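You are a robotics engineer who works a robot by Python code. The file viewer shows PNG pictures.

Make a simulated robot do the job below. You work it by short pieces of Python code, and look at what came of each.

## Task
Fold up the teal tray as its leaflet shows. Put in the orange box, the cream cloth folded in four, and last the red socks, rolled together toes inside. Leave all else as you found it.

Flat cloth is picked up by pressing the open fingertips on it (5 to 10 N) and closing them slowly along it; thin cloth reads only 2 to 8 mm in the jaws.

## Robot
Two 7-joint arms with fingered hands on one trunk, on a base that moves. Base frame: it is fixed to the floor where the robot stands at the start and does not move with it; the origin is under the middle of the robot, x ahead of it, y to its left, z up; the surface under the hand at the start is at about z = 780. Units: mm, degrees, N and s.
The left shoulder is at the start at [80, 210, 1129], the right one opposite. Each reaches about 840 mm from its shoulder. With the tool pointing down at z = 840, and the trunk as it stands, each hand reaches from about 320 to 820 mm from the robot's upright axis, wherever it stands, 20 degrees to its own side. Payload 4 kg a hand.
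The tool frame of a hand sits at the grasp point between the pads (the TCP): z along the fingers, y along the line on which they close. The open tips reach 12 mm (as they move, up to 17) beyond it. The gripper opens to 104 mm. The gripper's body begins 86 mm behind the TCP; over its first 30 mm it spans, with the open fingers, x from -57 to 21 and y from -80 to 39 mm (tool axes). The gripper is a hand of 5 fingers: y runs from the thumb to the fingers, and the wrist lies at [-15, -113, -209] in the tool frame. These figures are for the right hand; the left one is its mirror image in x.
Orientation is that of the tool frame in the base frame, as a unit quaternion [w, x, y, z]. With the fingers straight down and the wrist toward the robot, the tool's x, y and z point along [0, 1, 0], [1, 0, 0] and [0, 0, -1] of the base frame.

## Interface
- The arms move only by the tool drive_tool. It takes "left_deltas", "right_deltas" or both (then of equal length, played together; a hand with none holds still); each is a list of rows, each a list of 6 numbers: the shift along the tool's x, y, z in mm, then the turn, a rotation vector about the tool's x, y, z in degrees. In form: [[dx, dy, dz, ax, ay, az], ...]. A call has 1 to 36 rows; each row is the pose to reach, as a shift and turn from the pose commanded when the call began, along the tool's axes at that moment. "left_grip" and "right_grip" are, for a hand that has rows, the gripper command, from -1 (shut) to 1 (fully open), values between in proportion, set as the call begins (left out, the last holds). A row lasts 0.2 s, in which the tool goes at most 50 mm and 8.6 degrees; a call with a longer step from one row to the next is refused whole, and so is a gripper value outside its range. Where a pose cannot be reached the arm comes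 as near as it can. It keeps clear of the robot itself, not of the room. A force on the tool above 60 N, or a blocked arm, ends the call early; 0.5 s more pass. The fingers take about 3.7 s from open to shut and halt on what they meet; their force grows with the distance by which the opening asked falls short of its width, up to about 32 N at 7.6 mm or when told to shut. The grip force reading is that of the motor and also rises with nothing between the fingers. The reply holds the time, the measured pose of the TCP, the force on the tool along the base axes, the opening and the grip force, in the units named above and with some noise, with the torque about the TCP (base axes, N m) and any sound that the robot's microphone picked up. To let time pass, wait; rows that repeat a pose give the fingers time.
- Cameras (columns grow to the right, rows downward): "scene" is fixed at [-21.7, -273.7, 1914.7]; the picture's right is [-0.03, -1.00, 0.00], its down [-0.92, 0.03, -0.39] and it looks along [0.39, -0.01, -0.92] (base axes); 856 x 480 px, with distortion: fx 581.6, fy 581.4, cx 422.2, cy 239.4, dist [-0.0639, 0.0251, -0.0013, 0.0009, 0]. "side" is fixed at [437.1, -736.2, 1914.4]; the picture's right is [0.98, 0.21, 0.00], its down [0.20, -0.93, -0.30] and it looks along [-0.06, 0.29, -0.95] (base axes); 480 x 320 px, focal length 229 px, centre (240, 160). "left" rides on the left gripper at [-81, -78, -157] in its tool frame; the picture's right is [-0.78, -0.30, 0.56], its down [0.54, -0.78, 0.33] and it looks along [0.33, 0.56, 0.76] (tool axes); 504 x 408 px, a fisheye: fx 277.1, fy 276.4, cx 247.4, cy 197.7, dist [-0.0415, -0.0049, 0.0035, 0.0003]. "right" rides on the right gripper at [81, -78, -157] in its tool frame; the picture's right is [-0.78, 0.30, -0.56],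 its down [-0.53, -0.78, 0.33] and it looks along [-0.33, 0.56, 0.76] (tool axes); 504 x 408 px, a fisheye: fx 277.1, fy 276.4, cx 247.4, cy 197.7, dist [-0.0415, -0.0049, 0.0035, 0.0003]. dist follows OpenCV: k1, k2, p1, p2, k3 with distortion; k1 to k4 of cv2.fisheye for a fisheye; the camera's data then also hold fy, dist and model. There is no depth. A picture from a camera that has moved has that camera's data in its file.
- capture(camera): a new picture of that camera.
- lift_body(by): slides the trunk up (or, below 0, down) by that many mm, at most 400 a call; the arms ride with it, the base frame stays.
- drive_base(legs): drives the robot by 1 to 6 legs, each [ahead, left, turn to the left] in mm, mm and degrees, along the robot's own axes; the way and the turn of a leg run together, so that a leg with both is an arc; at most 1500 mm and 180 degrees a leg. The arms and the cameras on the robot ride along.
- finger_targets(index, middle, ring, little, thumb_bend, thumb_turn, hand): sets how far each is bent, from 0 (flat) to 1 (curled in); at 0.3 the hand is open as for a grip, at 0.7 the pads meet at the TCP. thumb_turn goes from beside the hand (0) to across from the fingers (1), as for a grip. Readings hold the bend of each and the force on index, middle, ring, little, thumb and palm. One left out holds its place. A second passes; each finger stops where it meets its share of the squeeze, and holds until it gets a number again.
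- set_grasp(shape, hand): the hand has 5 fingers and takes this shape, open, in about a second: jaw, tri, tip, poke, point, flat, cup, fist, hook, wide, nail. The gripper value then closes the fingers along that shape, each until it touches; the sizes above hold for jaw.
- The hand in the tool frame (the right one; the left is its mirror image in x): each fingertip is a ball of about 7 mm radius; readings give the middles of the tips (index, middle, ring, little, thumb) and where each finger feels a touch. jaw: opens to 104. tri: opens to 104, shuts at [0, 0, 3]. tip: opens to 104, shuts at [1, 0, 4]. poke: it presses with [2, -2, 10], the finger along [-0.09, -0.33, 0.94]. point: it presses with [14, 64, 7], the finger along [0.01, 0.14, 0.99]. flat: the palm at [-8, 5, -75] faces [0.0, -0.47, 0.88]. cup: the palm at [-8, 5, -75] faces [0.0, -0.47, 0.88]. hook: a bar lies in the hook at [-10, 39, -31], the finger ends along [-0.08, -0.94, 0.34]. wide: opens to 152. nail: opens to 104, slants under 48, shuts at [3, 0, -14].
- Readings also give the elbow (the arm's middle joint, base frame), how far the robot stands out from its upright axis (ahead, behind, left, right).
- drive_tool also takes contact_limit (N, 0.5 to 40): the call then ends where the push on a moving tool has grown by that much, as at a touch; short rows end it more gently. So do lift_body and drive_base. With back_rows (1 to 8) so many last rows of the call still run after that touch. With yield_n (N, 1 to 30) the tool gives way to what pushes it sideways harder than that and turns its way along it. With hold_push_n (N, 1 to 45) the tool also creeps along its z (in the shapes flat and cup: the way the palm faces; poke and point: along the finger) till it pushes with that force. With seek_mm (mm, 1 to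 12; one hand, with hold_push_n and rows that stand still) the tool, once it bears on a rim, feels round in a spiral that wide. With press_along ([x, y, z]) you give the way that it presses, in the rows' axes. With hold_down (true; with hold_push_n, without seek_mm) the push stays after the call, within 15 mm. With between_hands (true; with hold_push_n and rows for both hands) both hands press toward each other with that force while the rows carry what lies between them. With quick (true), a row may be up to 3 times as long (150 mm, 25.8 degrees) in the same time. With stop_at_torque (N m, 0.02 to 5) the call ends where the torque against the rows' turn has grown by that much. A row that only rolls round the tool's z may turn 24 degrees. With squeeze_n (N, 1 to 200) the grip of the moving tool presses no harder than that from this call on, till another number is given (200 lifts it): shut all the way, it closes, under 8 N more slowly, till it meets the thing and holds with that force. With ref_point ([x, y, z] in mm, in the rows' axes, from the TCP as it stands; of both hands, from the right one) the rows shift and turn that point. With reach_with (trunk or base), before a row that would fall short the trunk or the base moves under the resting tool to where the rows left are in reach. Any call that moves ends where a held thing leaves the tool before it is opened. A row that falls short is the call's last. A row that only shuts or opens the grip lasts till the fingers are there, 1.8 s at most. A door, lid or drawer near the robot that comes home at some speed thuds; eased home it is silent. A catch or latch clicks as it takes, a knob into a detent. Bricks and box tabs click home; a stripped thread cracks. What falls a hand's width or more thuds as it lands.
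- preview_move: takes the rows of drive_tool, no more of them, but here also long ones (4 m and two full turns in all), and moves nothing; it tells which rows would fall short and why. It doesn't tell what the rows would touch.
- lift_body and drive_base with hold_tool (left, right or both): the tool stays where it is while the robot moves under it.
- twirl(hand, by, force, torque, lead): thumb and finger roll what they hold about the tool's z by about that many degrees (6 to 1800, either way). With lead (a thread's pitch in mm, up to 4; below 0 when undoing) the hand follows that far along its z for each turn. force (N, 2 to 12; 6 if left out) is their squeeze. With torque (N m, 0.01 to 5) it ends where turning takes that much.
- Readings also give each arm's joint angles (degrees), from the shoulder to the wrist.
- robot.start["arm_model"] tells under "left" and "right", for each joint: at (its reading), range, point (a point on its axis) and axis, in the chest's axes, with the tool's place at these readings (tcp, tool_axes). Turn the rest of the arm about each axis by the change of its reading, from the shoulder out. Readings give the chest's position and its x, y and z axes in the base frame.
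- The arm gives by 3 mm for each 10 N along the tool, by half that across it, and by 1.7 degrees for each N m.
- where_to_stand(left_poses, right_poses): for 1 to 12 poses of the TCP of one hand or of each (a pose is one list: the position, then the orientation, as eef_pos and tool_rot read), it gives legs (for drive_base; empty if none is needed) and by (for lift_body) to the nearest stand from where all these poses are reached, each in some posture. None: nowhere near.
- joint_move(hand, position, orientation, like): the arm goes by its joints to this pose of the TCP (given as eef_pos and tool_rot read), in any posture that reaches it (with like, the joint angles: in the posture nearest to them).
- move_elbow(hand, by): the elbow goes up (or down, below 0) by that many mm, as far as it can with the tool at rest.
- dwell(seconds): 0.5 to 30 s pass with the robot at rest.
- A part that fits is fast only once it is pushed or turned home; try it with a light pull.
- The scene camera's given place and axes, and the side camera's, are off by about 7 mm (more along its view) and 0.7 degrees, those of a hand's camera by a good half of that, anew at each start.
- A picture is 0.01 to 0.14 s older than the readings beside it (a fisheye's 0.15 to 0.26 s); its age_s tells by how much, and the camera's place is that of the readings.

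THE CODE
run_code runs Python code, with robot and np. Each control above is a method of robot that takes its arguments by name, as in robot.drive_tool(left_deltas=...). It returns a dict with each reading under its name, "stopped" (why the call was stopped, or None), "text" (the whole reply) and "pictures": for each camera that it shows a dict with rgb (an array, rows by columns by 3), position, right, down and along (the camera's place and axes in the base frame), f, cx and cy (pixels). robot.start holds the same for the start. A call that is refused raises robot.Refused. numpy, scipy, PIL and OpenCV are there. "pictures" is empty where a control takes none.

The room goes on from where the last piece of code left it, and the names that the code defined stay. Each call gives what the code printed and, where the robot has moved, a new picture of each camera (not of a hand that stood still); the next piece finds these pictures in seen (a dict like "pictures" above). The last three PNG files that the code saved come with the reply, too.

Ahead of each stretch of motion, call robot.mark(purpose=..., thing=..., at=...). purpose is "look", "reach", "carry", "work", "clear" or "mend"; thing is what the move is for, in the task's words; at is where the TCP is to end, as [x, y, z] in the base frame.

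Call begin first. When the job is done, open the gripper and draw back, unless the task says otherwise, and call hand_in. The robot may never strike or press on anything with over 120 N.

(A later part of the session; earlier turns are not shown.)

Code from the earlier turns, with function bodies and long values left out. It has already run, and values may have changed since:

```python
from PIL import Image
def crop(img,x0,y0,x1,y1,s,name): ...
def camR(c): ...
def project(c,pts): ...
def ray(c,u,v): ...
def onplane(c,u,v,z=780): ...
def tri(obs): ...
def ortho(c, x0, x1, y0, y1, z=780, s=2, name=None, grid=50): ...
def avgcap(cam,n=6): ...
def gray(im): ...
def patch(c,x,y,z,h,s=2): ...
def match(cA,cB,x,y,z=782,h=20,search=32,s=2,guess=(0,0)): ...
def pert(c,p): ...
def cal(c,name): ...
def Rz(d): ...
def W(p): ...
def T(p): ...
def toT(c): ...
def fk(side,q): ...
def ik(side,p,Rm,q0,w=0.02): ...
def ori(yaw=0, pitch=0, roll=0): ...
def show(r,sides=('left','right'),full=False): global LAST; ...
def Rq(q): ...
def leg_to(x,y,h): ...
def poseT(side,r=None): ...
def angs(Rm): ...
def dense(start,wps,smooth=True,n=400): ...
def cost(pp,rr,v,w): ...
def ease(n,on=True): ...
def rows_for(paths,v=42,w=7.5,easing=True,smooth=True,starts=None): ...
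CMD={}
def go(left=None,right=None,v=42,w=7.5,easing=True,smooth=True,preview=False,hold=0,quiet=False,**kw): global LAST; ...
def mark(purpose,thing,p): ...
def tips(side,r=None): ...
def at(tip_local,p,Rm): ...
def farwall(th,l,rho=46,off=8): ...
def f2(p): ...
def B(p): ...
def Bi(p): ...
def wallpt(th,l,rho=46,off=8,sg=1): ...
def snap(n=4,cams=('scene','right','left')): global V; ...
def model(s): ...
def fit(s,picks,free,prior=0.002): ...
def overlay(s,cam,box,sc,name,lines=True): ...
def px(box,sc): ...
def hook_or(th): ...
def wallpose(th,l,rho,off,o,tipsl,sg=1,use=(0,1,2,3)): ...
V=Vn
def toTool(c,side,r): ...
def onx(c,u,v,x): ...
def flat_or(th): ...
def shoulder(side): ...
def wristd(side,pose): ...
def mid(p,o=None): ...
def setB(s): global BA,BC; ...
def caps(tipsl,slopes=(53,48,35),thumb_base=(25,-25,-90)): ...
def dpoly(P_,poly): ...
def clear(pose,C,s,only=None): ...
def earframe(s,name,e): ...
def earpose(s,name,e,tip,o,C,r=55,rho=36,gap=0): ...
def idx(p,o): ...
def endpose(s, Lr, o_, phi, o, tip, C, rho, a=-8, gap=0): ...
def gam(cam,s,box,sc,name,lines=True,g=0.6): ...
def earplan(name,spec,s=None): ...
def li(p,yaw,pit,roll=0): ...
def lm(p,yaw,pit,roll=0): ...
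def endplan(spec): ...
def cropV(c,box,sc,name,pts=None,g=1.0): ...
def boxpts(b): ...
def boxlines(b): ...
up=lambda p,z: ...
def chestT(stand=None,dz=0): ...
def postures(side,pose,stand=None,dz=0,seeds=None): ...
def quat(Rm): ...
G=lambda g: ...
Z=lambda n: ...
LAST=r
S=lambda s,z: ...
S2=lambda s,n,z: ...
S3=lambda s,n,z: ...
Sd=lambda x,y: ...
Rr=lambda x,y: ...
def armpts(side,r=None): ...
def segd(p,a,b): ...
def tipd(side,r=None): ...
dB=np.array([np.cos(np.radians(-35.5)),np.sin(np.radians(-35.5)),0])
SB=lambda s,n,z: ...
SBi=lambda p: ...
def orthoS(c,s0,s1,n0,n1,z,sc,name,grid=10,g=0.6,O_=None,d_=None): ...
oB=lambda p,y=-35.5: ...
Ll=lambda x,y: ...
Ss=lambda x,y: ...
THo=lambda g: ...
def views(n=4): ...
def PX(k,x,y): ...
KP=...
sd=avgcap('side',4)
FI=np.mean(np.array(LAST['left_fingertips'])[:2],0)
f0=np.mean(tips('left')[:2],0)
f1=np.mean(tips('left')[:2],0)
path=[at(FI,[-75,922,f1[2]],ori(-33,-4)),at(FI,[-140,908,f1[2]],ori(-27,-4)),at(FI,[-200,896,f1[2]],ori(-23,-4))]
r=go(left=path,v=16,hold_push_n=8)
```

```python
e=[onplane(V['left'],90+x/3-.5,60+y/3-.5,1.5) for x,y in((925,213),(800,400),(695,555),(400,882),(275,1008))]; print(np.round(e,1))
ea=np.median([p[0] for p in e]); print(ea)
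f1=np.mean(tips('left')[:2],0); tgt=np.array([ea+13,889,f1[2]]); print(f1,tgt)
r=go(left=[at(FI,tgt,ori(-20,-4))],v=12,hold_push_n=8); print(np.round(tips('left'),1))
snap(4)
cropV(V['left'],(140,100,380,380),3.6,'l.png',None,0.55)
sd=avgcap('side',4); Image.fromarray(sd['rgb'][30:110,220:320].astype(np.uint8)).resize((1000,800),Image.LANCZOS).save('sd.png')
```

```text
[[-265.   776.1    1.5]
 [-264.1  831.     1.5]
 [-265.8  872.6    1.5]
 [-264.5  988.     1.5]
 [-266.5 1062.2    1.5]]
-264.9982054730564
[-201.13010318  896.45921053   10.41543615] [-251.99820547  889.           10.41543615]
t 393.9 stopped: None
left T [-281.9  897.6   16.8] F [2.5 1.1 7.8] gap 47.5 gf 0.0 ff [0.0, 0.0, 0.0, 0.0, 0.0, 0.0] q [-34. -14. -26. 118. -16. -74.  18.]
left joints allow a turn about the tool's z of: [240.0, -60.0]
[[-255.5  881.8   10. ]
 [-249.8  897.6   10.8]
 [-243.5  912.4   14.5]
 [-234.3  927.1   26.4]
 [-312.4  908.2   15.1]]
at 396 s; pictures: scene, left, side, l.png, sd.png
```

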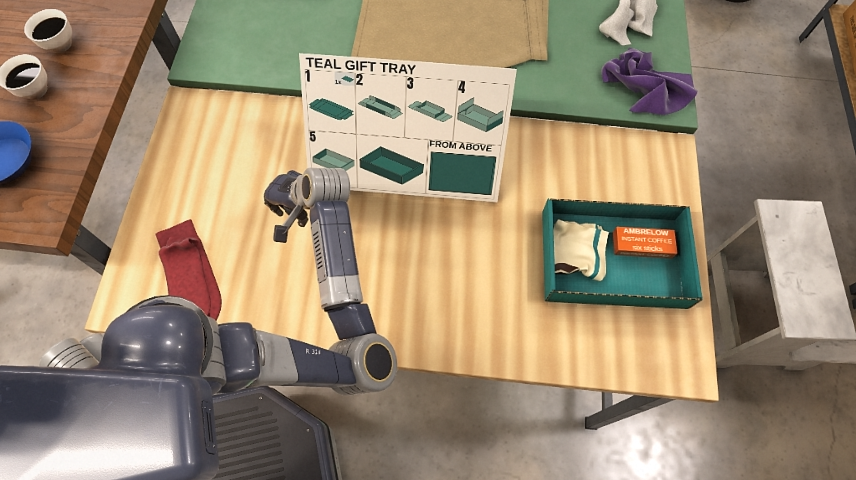

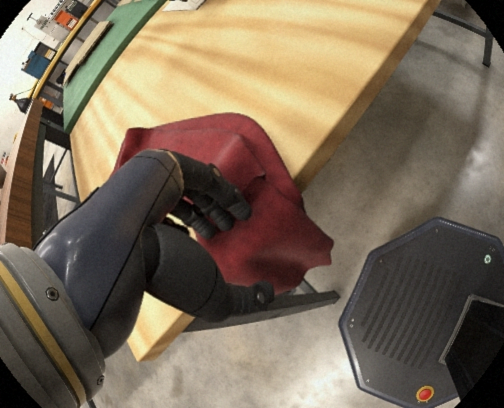

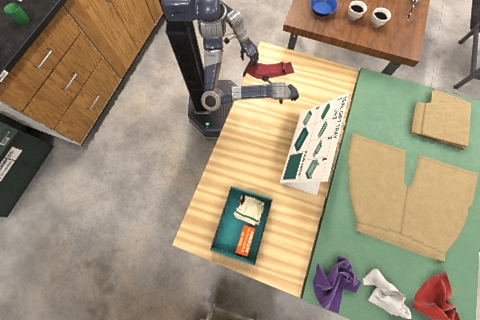

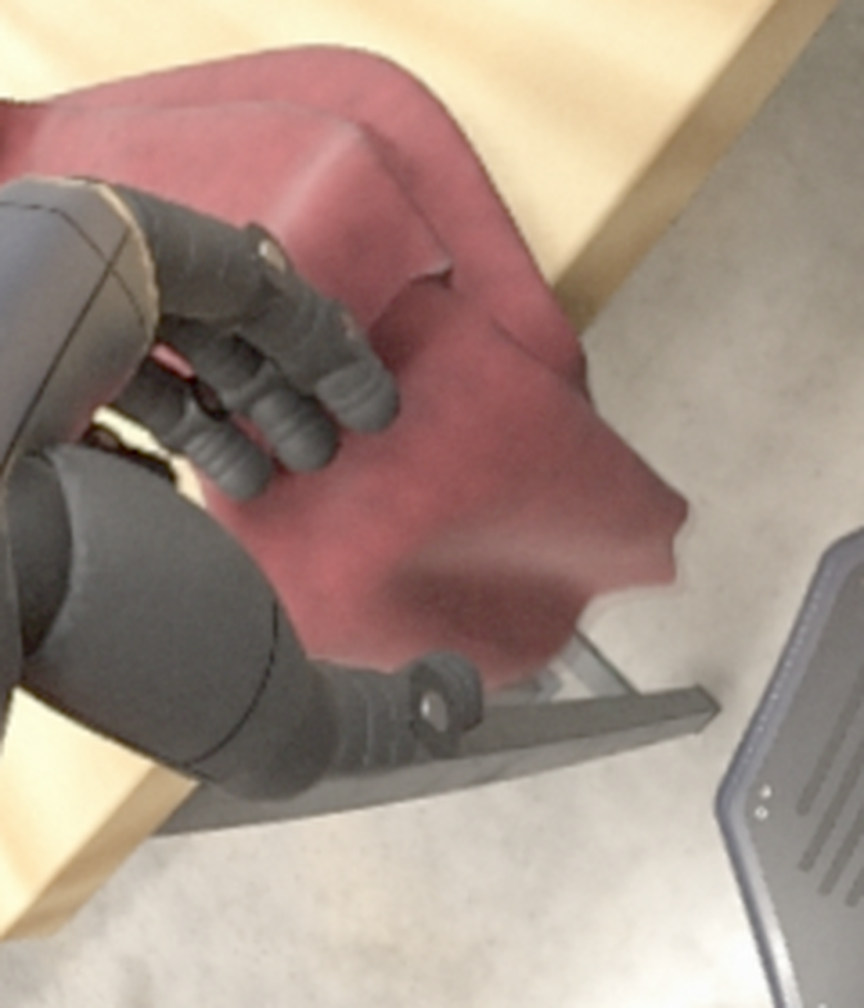

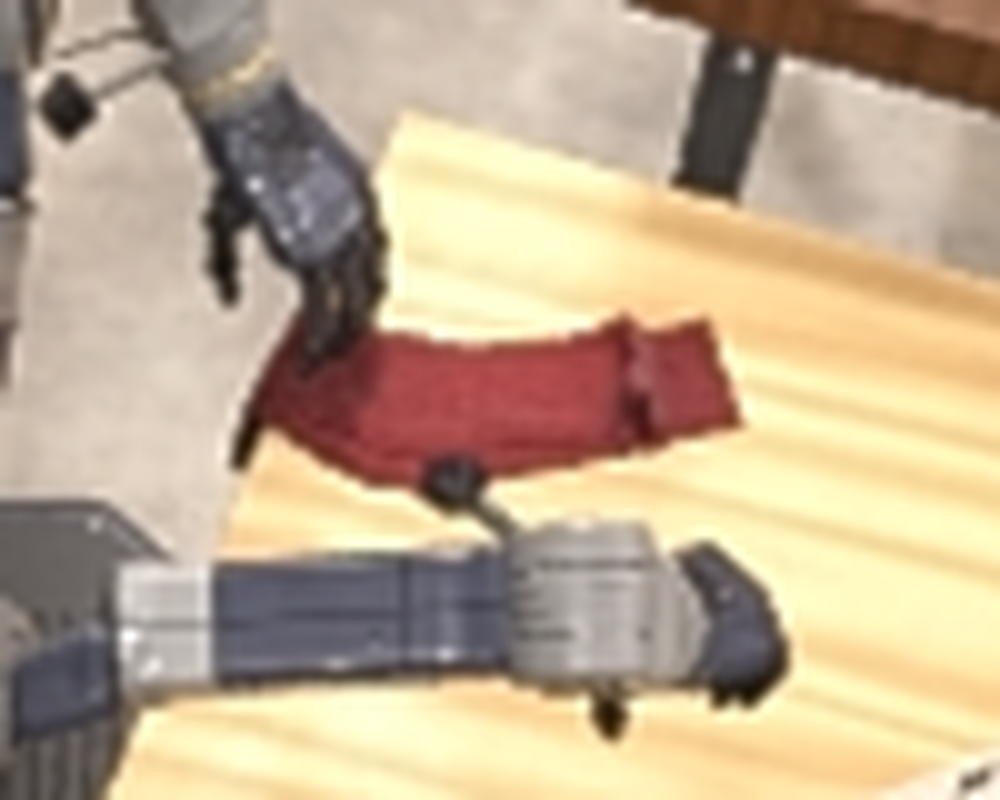

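```python
snap(6)
ortho(V['scene'],-260,60,780,1060,5,3,'o1.png',20)
ortho(V['left'],-330,20,780,1060,5,2.8,'o2.png',20)
print(np.round(armpts('left')))
```

```text
[[-516. 1088.  490.]
 [-515. 1088.  420.]
 [-536. 1093.  333.]
 [-598. 1118.  132.]
 [-528. 1067.  178.]
 [-372.  947.  234.]
 [-336.  934.  175.]]
at 397 s; pictures: o1.png, o2.png
```

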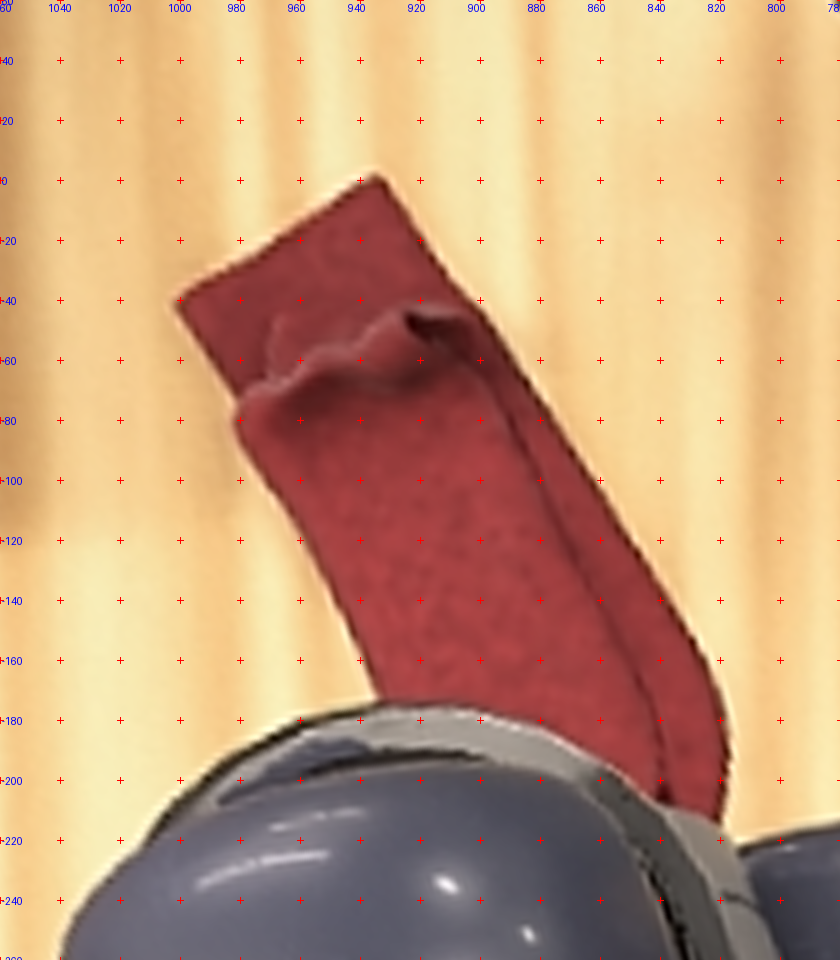

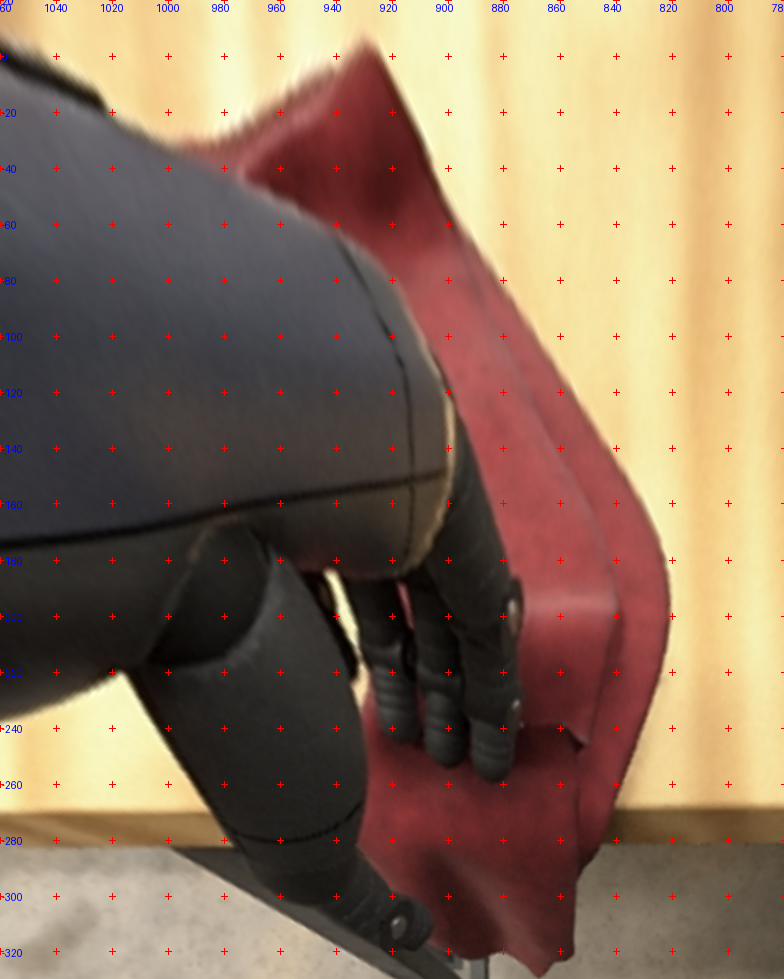

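```python
FR=np.mean(np.array(LAST['right_fingertips'])[:2],0); oRr=ori(31,-8); fr=np.array([-88,927,0.]); dl=np.array([0.857,0.515,0])
mark('mend','red socks',at(FR,up(fr,11),oRr)[0])
Rp=[([-50,810,85],ori(46,-4)),at(FR,up(fr,55),oRr),at(FR,up(fr,14),oRr)]
r=go(right=Rp,preview=True)
if 'every row' in r['text']:
    r=go(right=Rp,v=30)
    r=robot.drive_tool(right_deltas=Z(4),hold_push_n=6); CMD.pop('right',None); show(r,('right',)); f2=np.mean(tips('right')[:2],0); print(f2)
    r=go(right=[at(FR,f2+[14,4,0],oRr)],v=5,hold_push_n=5)
    snap(3); cropV(V['left'],(140,80,380,360),3.6,'l.png',None,0.55)
    CMD.pop('left',None)
    Lp=[([-290,900,42],ori(-20,4)),([-335,912,45],ori(-18,30)),([-358,917,15],ori(-16,62))]
    go(left=Lp,preview=True)
```

```text
9 rows; every row is in reach
right fingertips at the last pose, as now bent (base frame): [[448.0, 226.0, 793.0], [455.0, 210.0, 794.0], [463.0, 195.0, 797.0], [471.0, 184.0, 809.0], [404.0, 201.0, 802.0]]
t 400.0 stopped: None
right T [-110.7  917.9   21.3] F [-0.6  0.7 -0.7] gap 36.9 gf 0.0 ff [0.0, 0.0, 0.0, 0.0, 0.1, 0.0] q [ 58.  23. -95. 110.   8. -82.  32.]
right joints allow a turn about the tool's z of: [60.0, -210.0]
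t 401.1 stopped: None
right T [-110.7  918.    17.7] F [0.1 1.6 6.1] gap 35.2 gf 0.1 ff [0.0, 0.0, 0.0, 0.0, 0.0, 0.0] q [ 60.  23. -97. 110.   8. -80.  32.]
right joints allow a turn about the tool's z of: [60.0, -210.0]
[-89.0045045  927.91855885  10.59324932]
t 402.3 stopped: None
right T [-98.9 921.8  17.2] F [-4.4 -1.1  7.9] gap 34.9 gf 0.0 ff [0.0, 0.0, 0.0, 0.0, 0.1, 0.0] q [ 55.  24. -92. 107.  10. -80.  32.]
right joints allow a turn about the tool's z of: [60.0, -210.0]
11 rows; every row is in reach
left fingertips at the last pose, as now bent (base frame): [[196.0, 232.0, 818.0], [203.0, 247.0, 818.0], [207.0, 263.0, 820.0], [205.0, 281.0, 828.0], [171.0, 250.0, 763.0]]
at 404 s; pictures: scene, right, side, l.png
```

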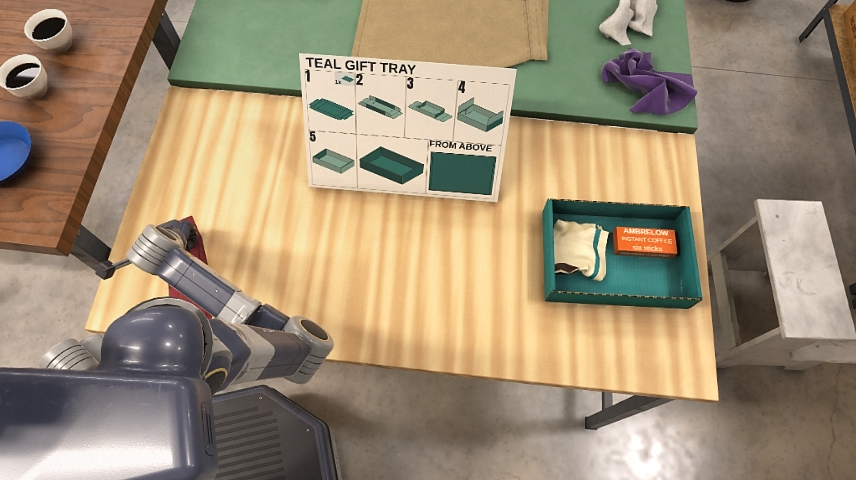

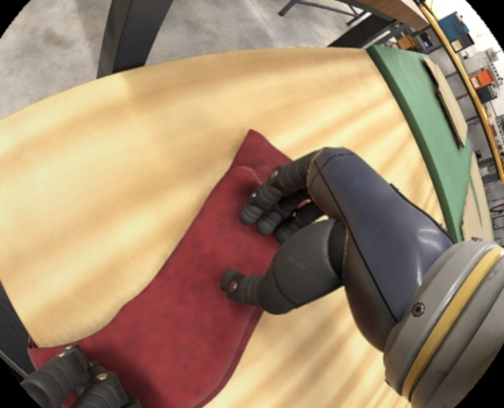

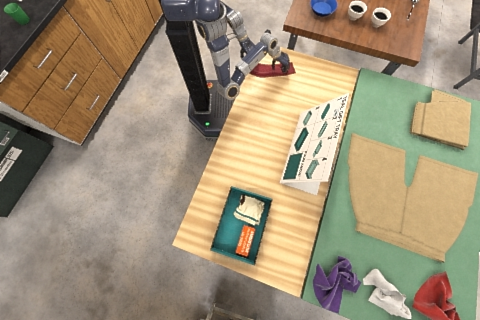

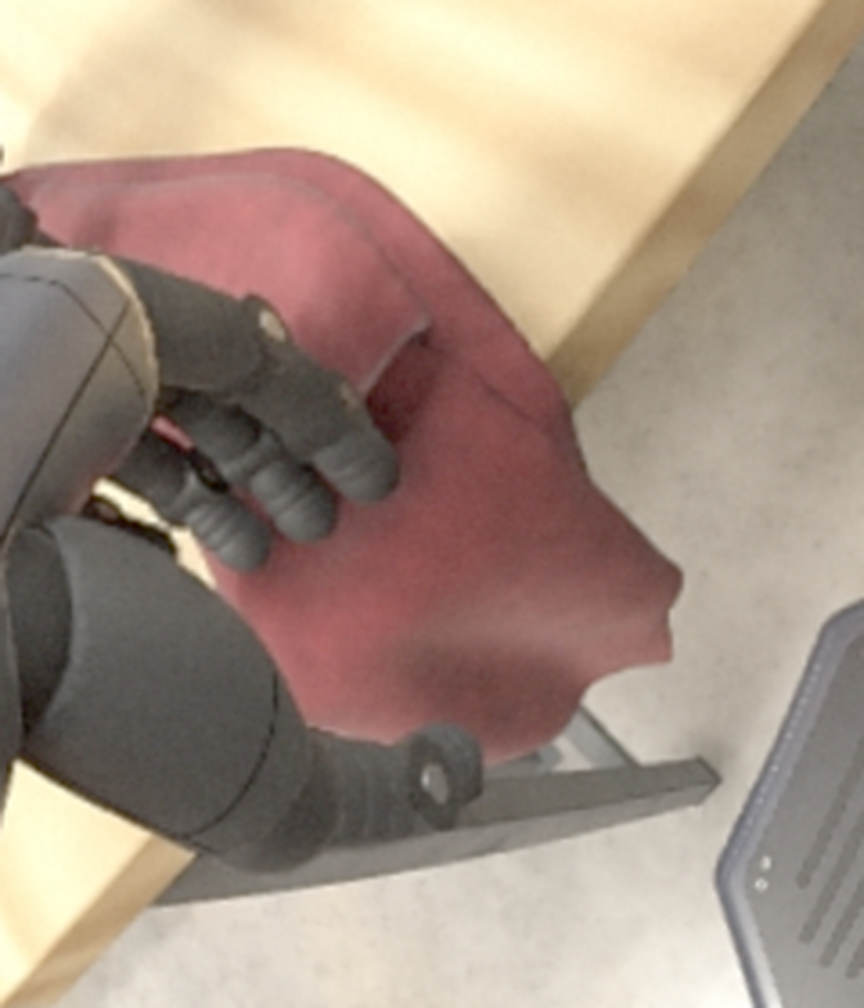

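```python
mark('reach','red socks',[-282,895,0])
Lp=[([-294,902,33],ori(-20,2)),([-335,912,42],ori(-18,30)),([-358,917,15],ori(-16,62))]
r=go(left=Lp,v=25); show(r,('right',))
snap(5)
Image.fromarray((255*(V['left']['rgb']/255.)**0.6).astype(np.uint8)).resize((1008,816),Image.LANCZOS).save('l.png')
cropV(V['right'],(0,220,280,408),3.6,'r.png',None,0.55)
```

```text
t 407.7 stopped: None
left T [-358.   916.3   12.4] F [-6.2  2.   4.5] gap 48.0 gf 0.1 ff [0.0, 0.0, 0.0, 0.0, 0.1, 0.0] q [ -61.  -38.  -24.   83. -138.  -72.  138.]
left joints allow a turn about the tool's z of: [130.0, -20.0]
t 407.7 stopped: None
right T [-97.  923.2  17.8] F [-1.7  1.5  7.2] gap 35.5 gf 0.0 ff [0.1, 0.1, 0.0, 0.0, 0.0, 0.0] q [ 54.  24. -91. 107.   9. -80.  32.]
left joints allow a turn about the tool's z of: [130.0, -20.0]
at 408 s; pictures: scene, left, side, l.png, r.png
```

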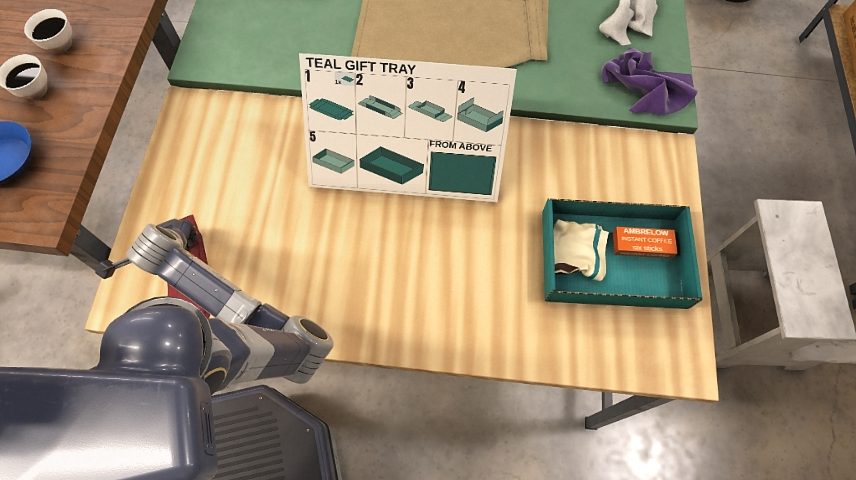

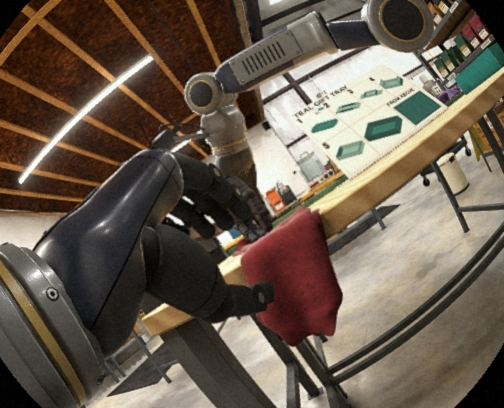

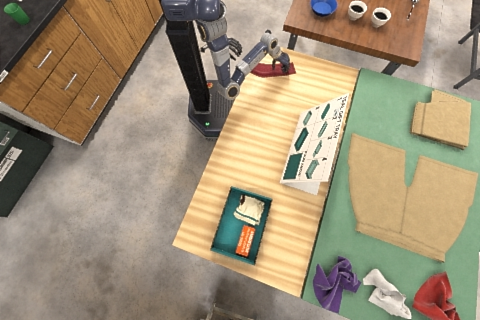

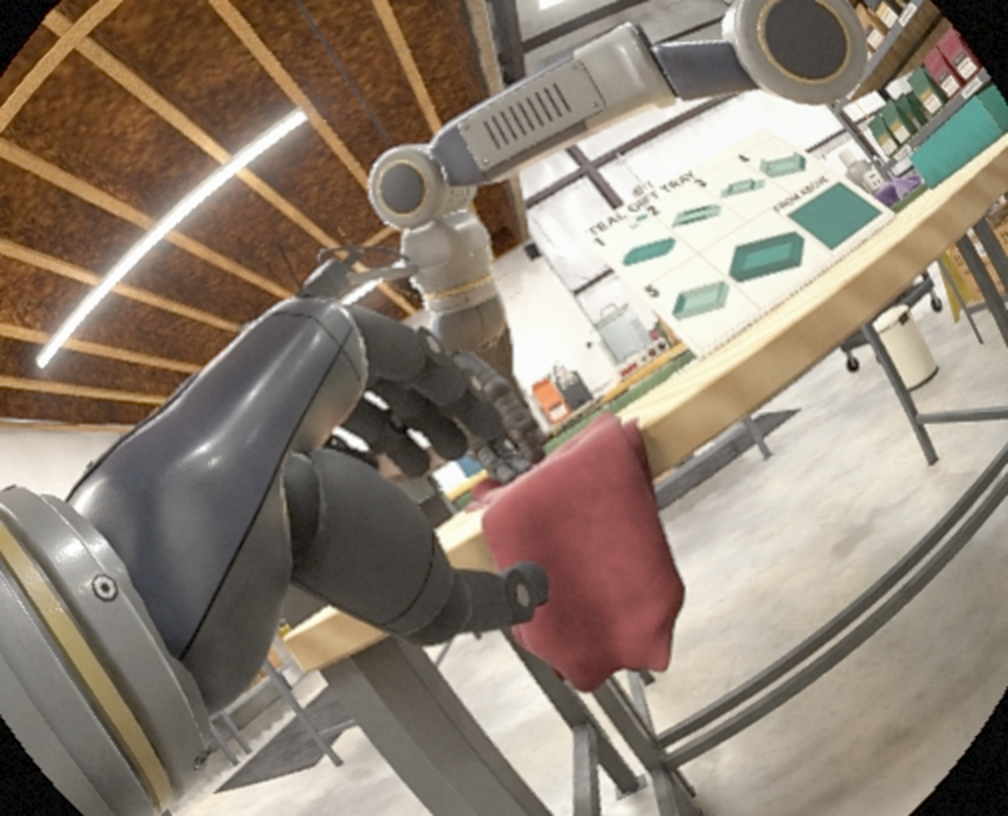

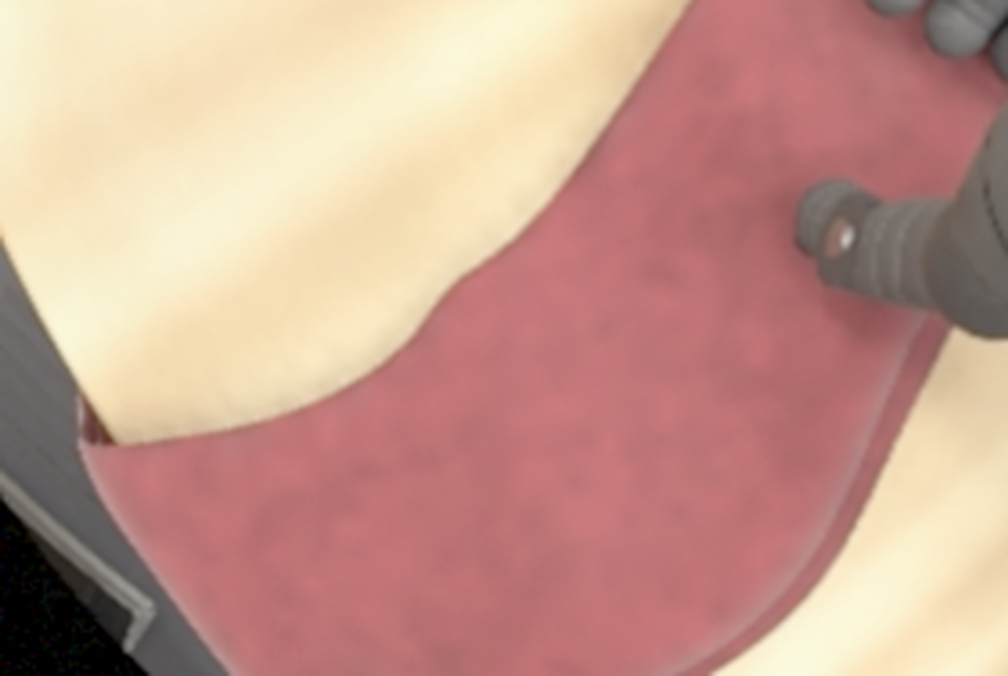

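```python
def onA(c,u,v,a):
    d=np.ravel(ray(c,u,v)); o=np.array(c['position']); return o+d*(a-o[0])/d[0]
for x,y in((590,690),(660,670),(682,590),(610,412),(485,515),(655,475)): print((x,y),np.round(onA(V['left'],x/2-.25,y/2-.25,-280),1))
CMD.pop('right',None); f2=np.mean(tips('right')[:2],0)
mark('mend','red socks',at(FR,f2+[66,8,0],oRr)[0])
r=go(right=[at(FR,f2+[66,8,0],ori(32,-8))],v=14,hold_push_n=6)
snap(5)
cropV(V['left'],(190,160,370,340),5.5,'l.png',[[[-265,l,1.5] for l in(780,1000)]]+[[[a,885,1.5]] for a in(-280,-295,-310)],0.55)
cropV(V['right'],(0,130,330,408),3,'r.png',None,0.55)
```

```text
(590, 690) [-280.   942.7 -104.4]
(660, 670) [-280.   906.2 -114.5]
(682, 590) [-280.   875.5  -80.7]
(610, 412) [-280.   860.2   15.8]
(485, 515) [-280.   938.4    5.4]
(655, 475) [-280.   857.8  -22.1]
t 409.7 stopped: None
right T [-31.9 930.7  17.6] F [-5.8 -1.3 13.1] gap 35.4 gf 0.1 ff [0.0, 0.0, 0.1, 0.0, 0.0, 0.0] q [ 41.  34. -77.  95.  20. -76.  29.]
right joints allow a turn about the tool's z of: [80.0, -170.0]
at 411 s; pictures: scene, right, side, l.png, r.png
```

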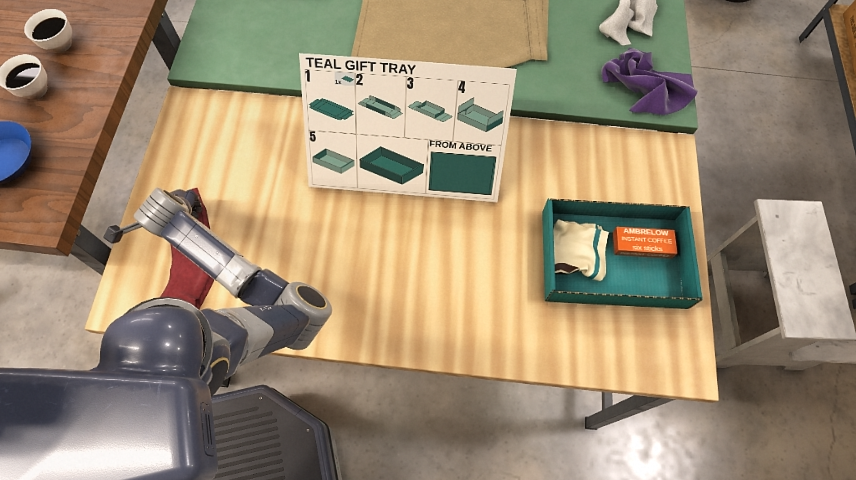

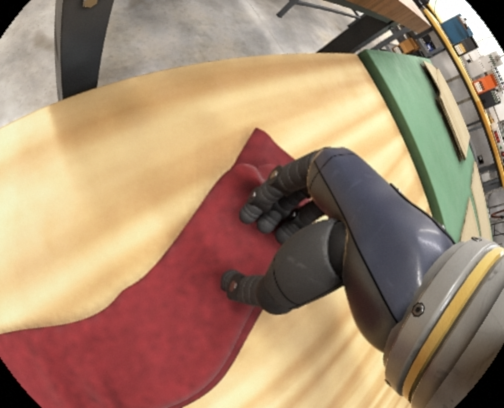

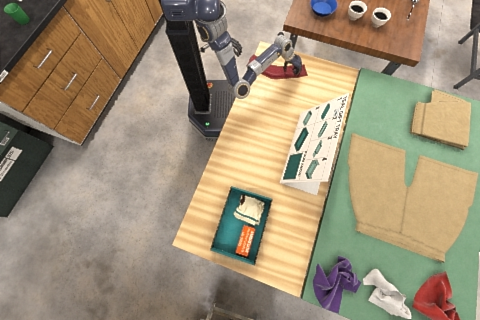

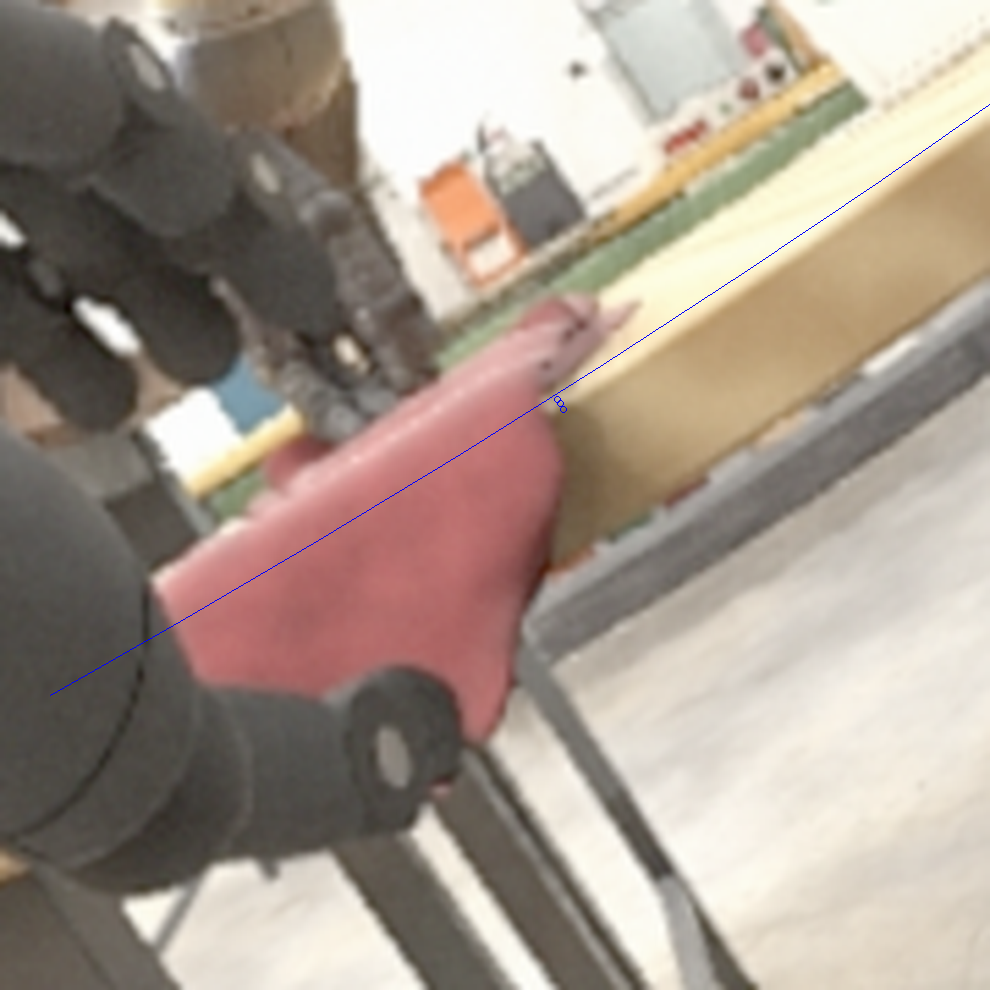

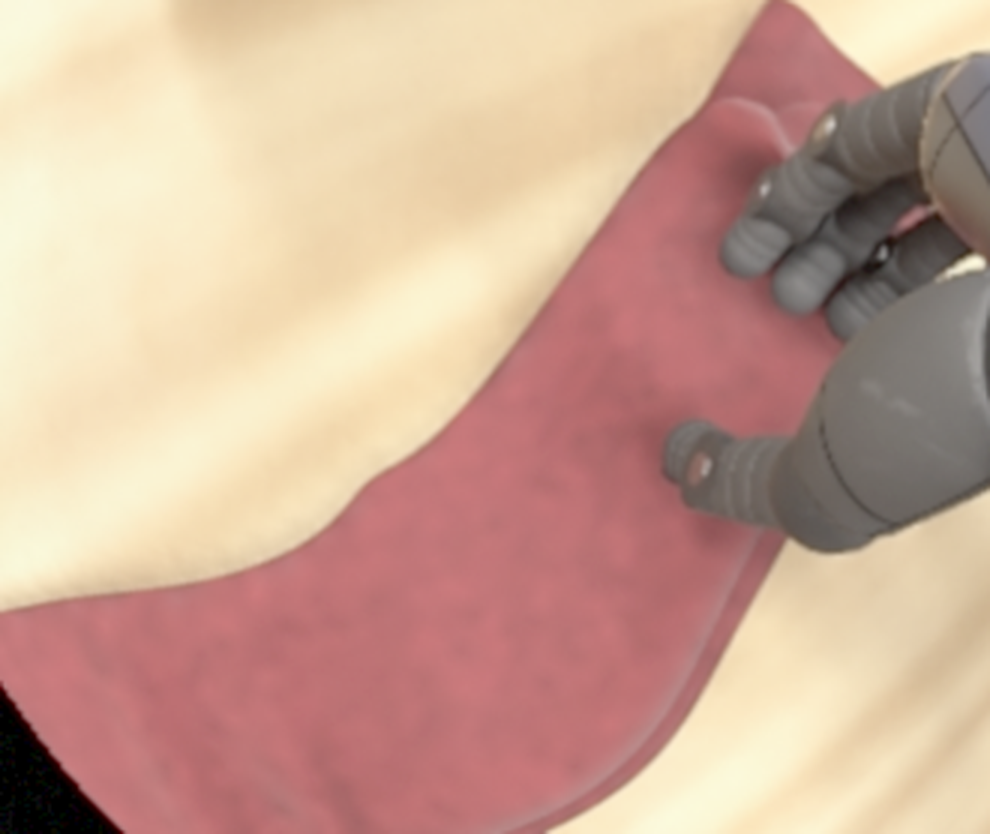

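```python
V0=V['left']
for x,y in((485,742),(440,793),(562,480),(150,580),(540,380)): print((x,y),np.round(onA(V['left'],190+x/5.5-.5,160+y/5.5-.5,-282),1))
r=robot.drive_tool(right_deltas=[list(np.r_[(poseT('right')[1].T@np.array([12,1.5,1.2]))*k/3,0,0,0]) for k in(1,2,3)]); show(r,('right',)); CMD.pop('right',None)
snap(4); V1=V['left']
cropV(V['left'],(190,160,370,340),5.5,'l0.png',None,0.55)
TH=np.array(LAST['left_fingertips'][4]); print(TH)
oG=ori(-16,62)
r=go(left=[at(TH,[-325,924,-58],oG)],v=18)
snap(5)
cropV(V['left'],(170,110,370,310),5,'l.png',None,0.55)
sd=avgcap('side',6); SD=toT(cal(sd,'side')); cropV(SD,(225,40,285,95),16,'sd.png',[[[-265,l,1.5] for l in(780,1050)]],0.8)
```

```text
(485, 742) [-282.   928.2  -44.8]
(440, 793) [-282.   940.2  -49. ]
(562, 480) [-282.   891.8  -10.9]
(150, 580) [-282.   964.2   11.8]
(540, 380) [-282.   885.8    6.1]
t 411.8 stopped: None
right T [-19.  932.2  17.7] F [-4.6  0.2 10.2] gap 35.7 gf 0.1 ff [0.0, 0.1, 0.0, 0.0, 0.1, 0.1] q [ 39.  35. -75.  92.  21. -75.  28.]
right joints allow a turn about the tool's z of: [80.0, -140.0]
[ -0.4 -32.1   3.9]
t 413.8 stopped: None
left T [-314.6  920.5  -31.2] F [-5.7  3.6  3.5] gap 48.0 gf 0.2 ff [0.1, 0.0, 0.0, 0.1, 0.0, 0.0] q [ -63.  -30.  -17.   73. -138.  -71.  144.]
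left joints allow a turn about the tool's z of: [130.0, -60.0]
at 414 s; pictures: scene, right, left, side, l0.png, l.png, sd.png
```

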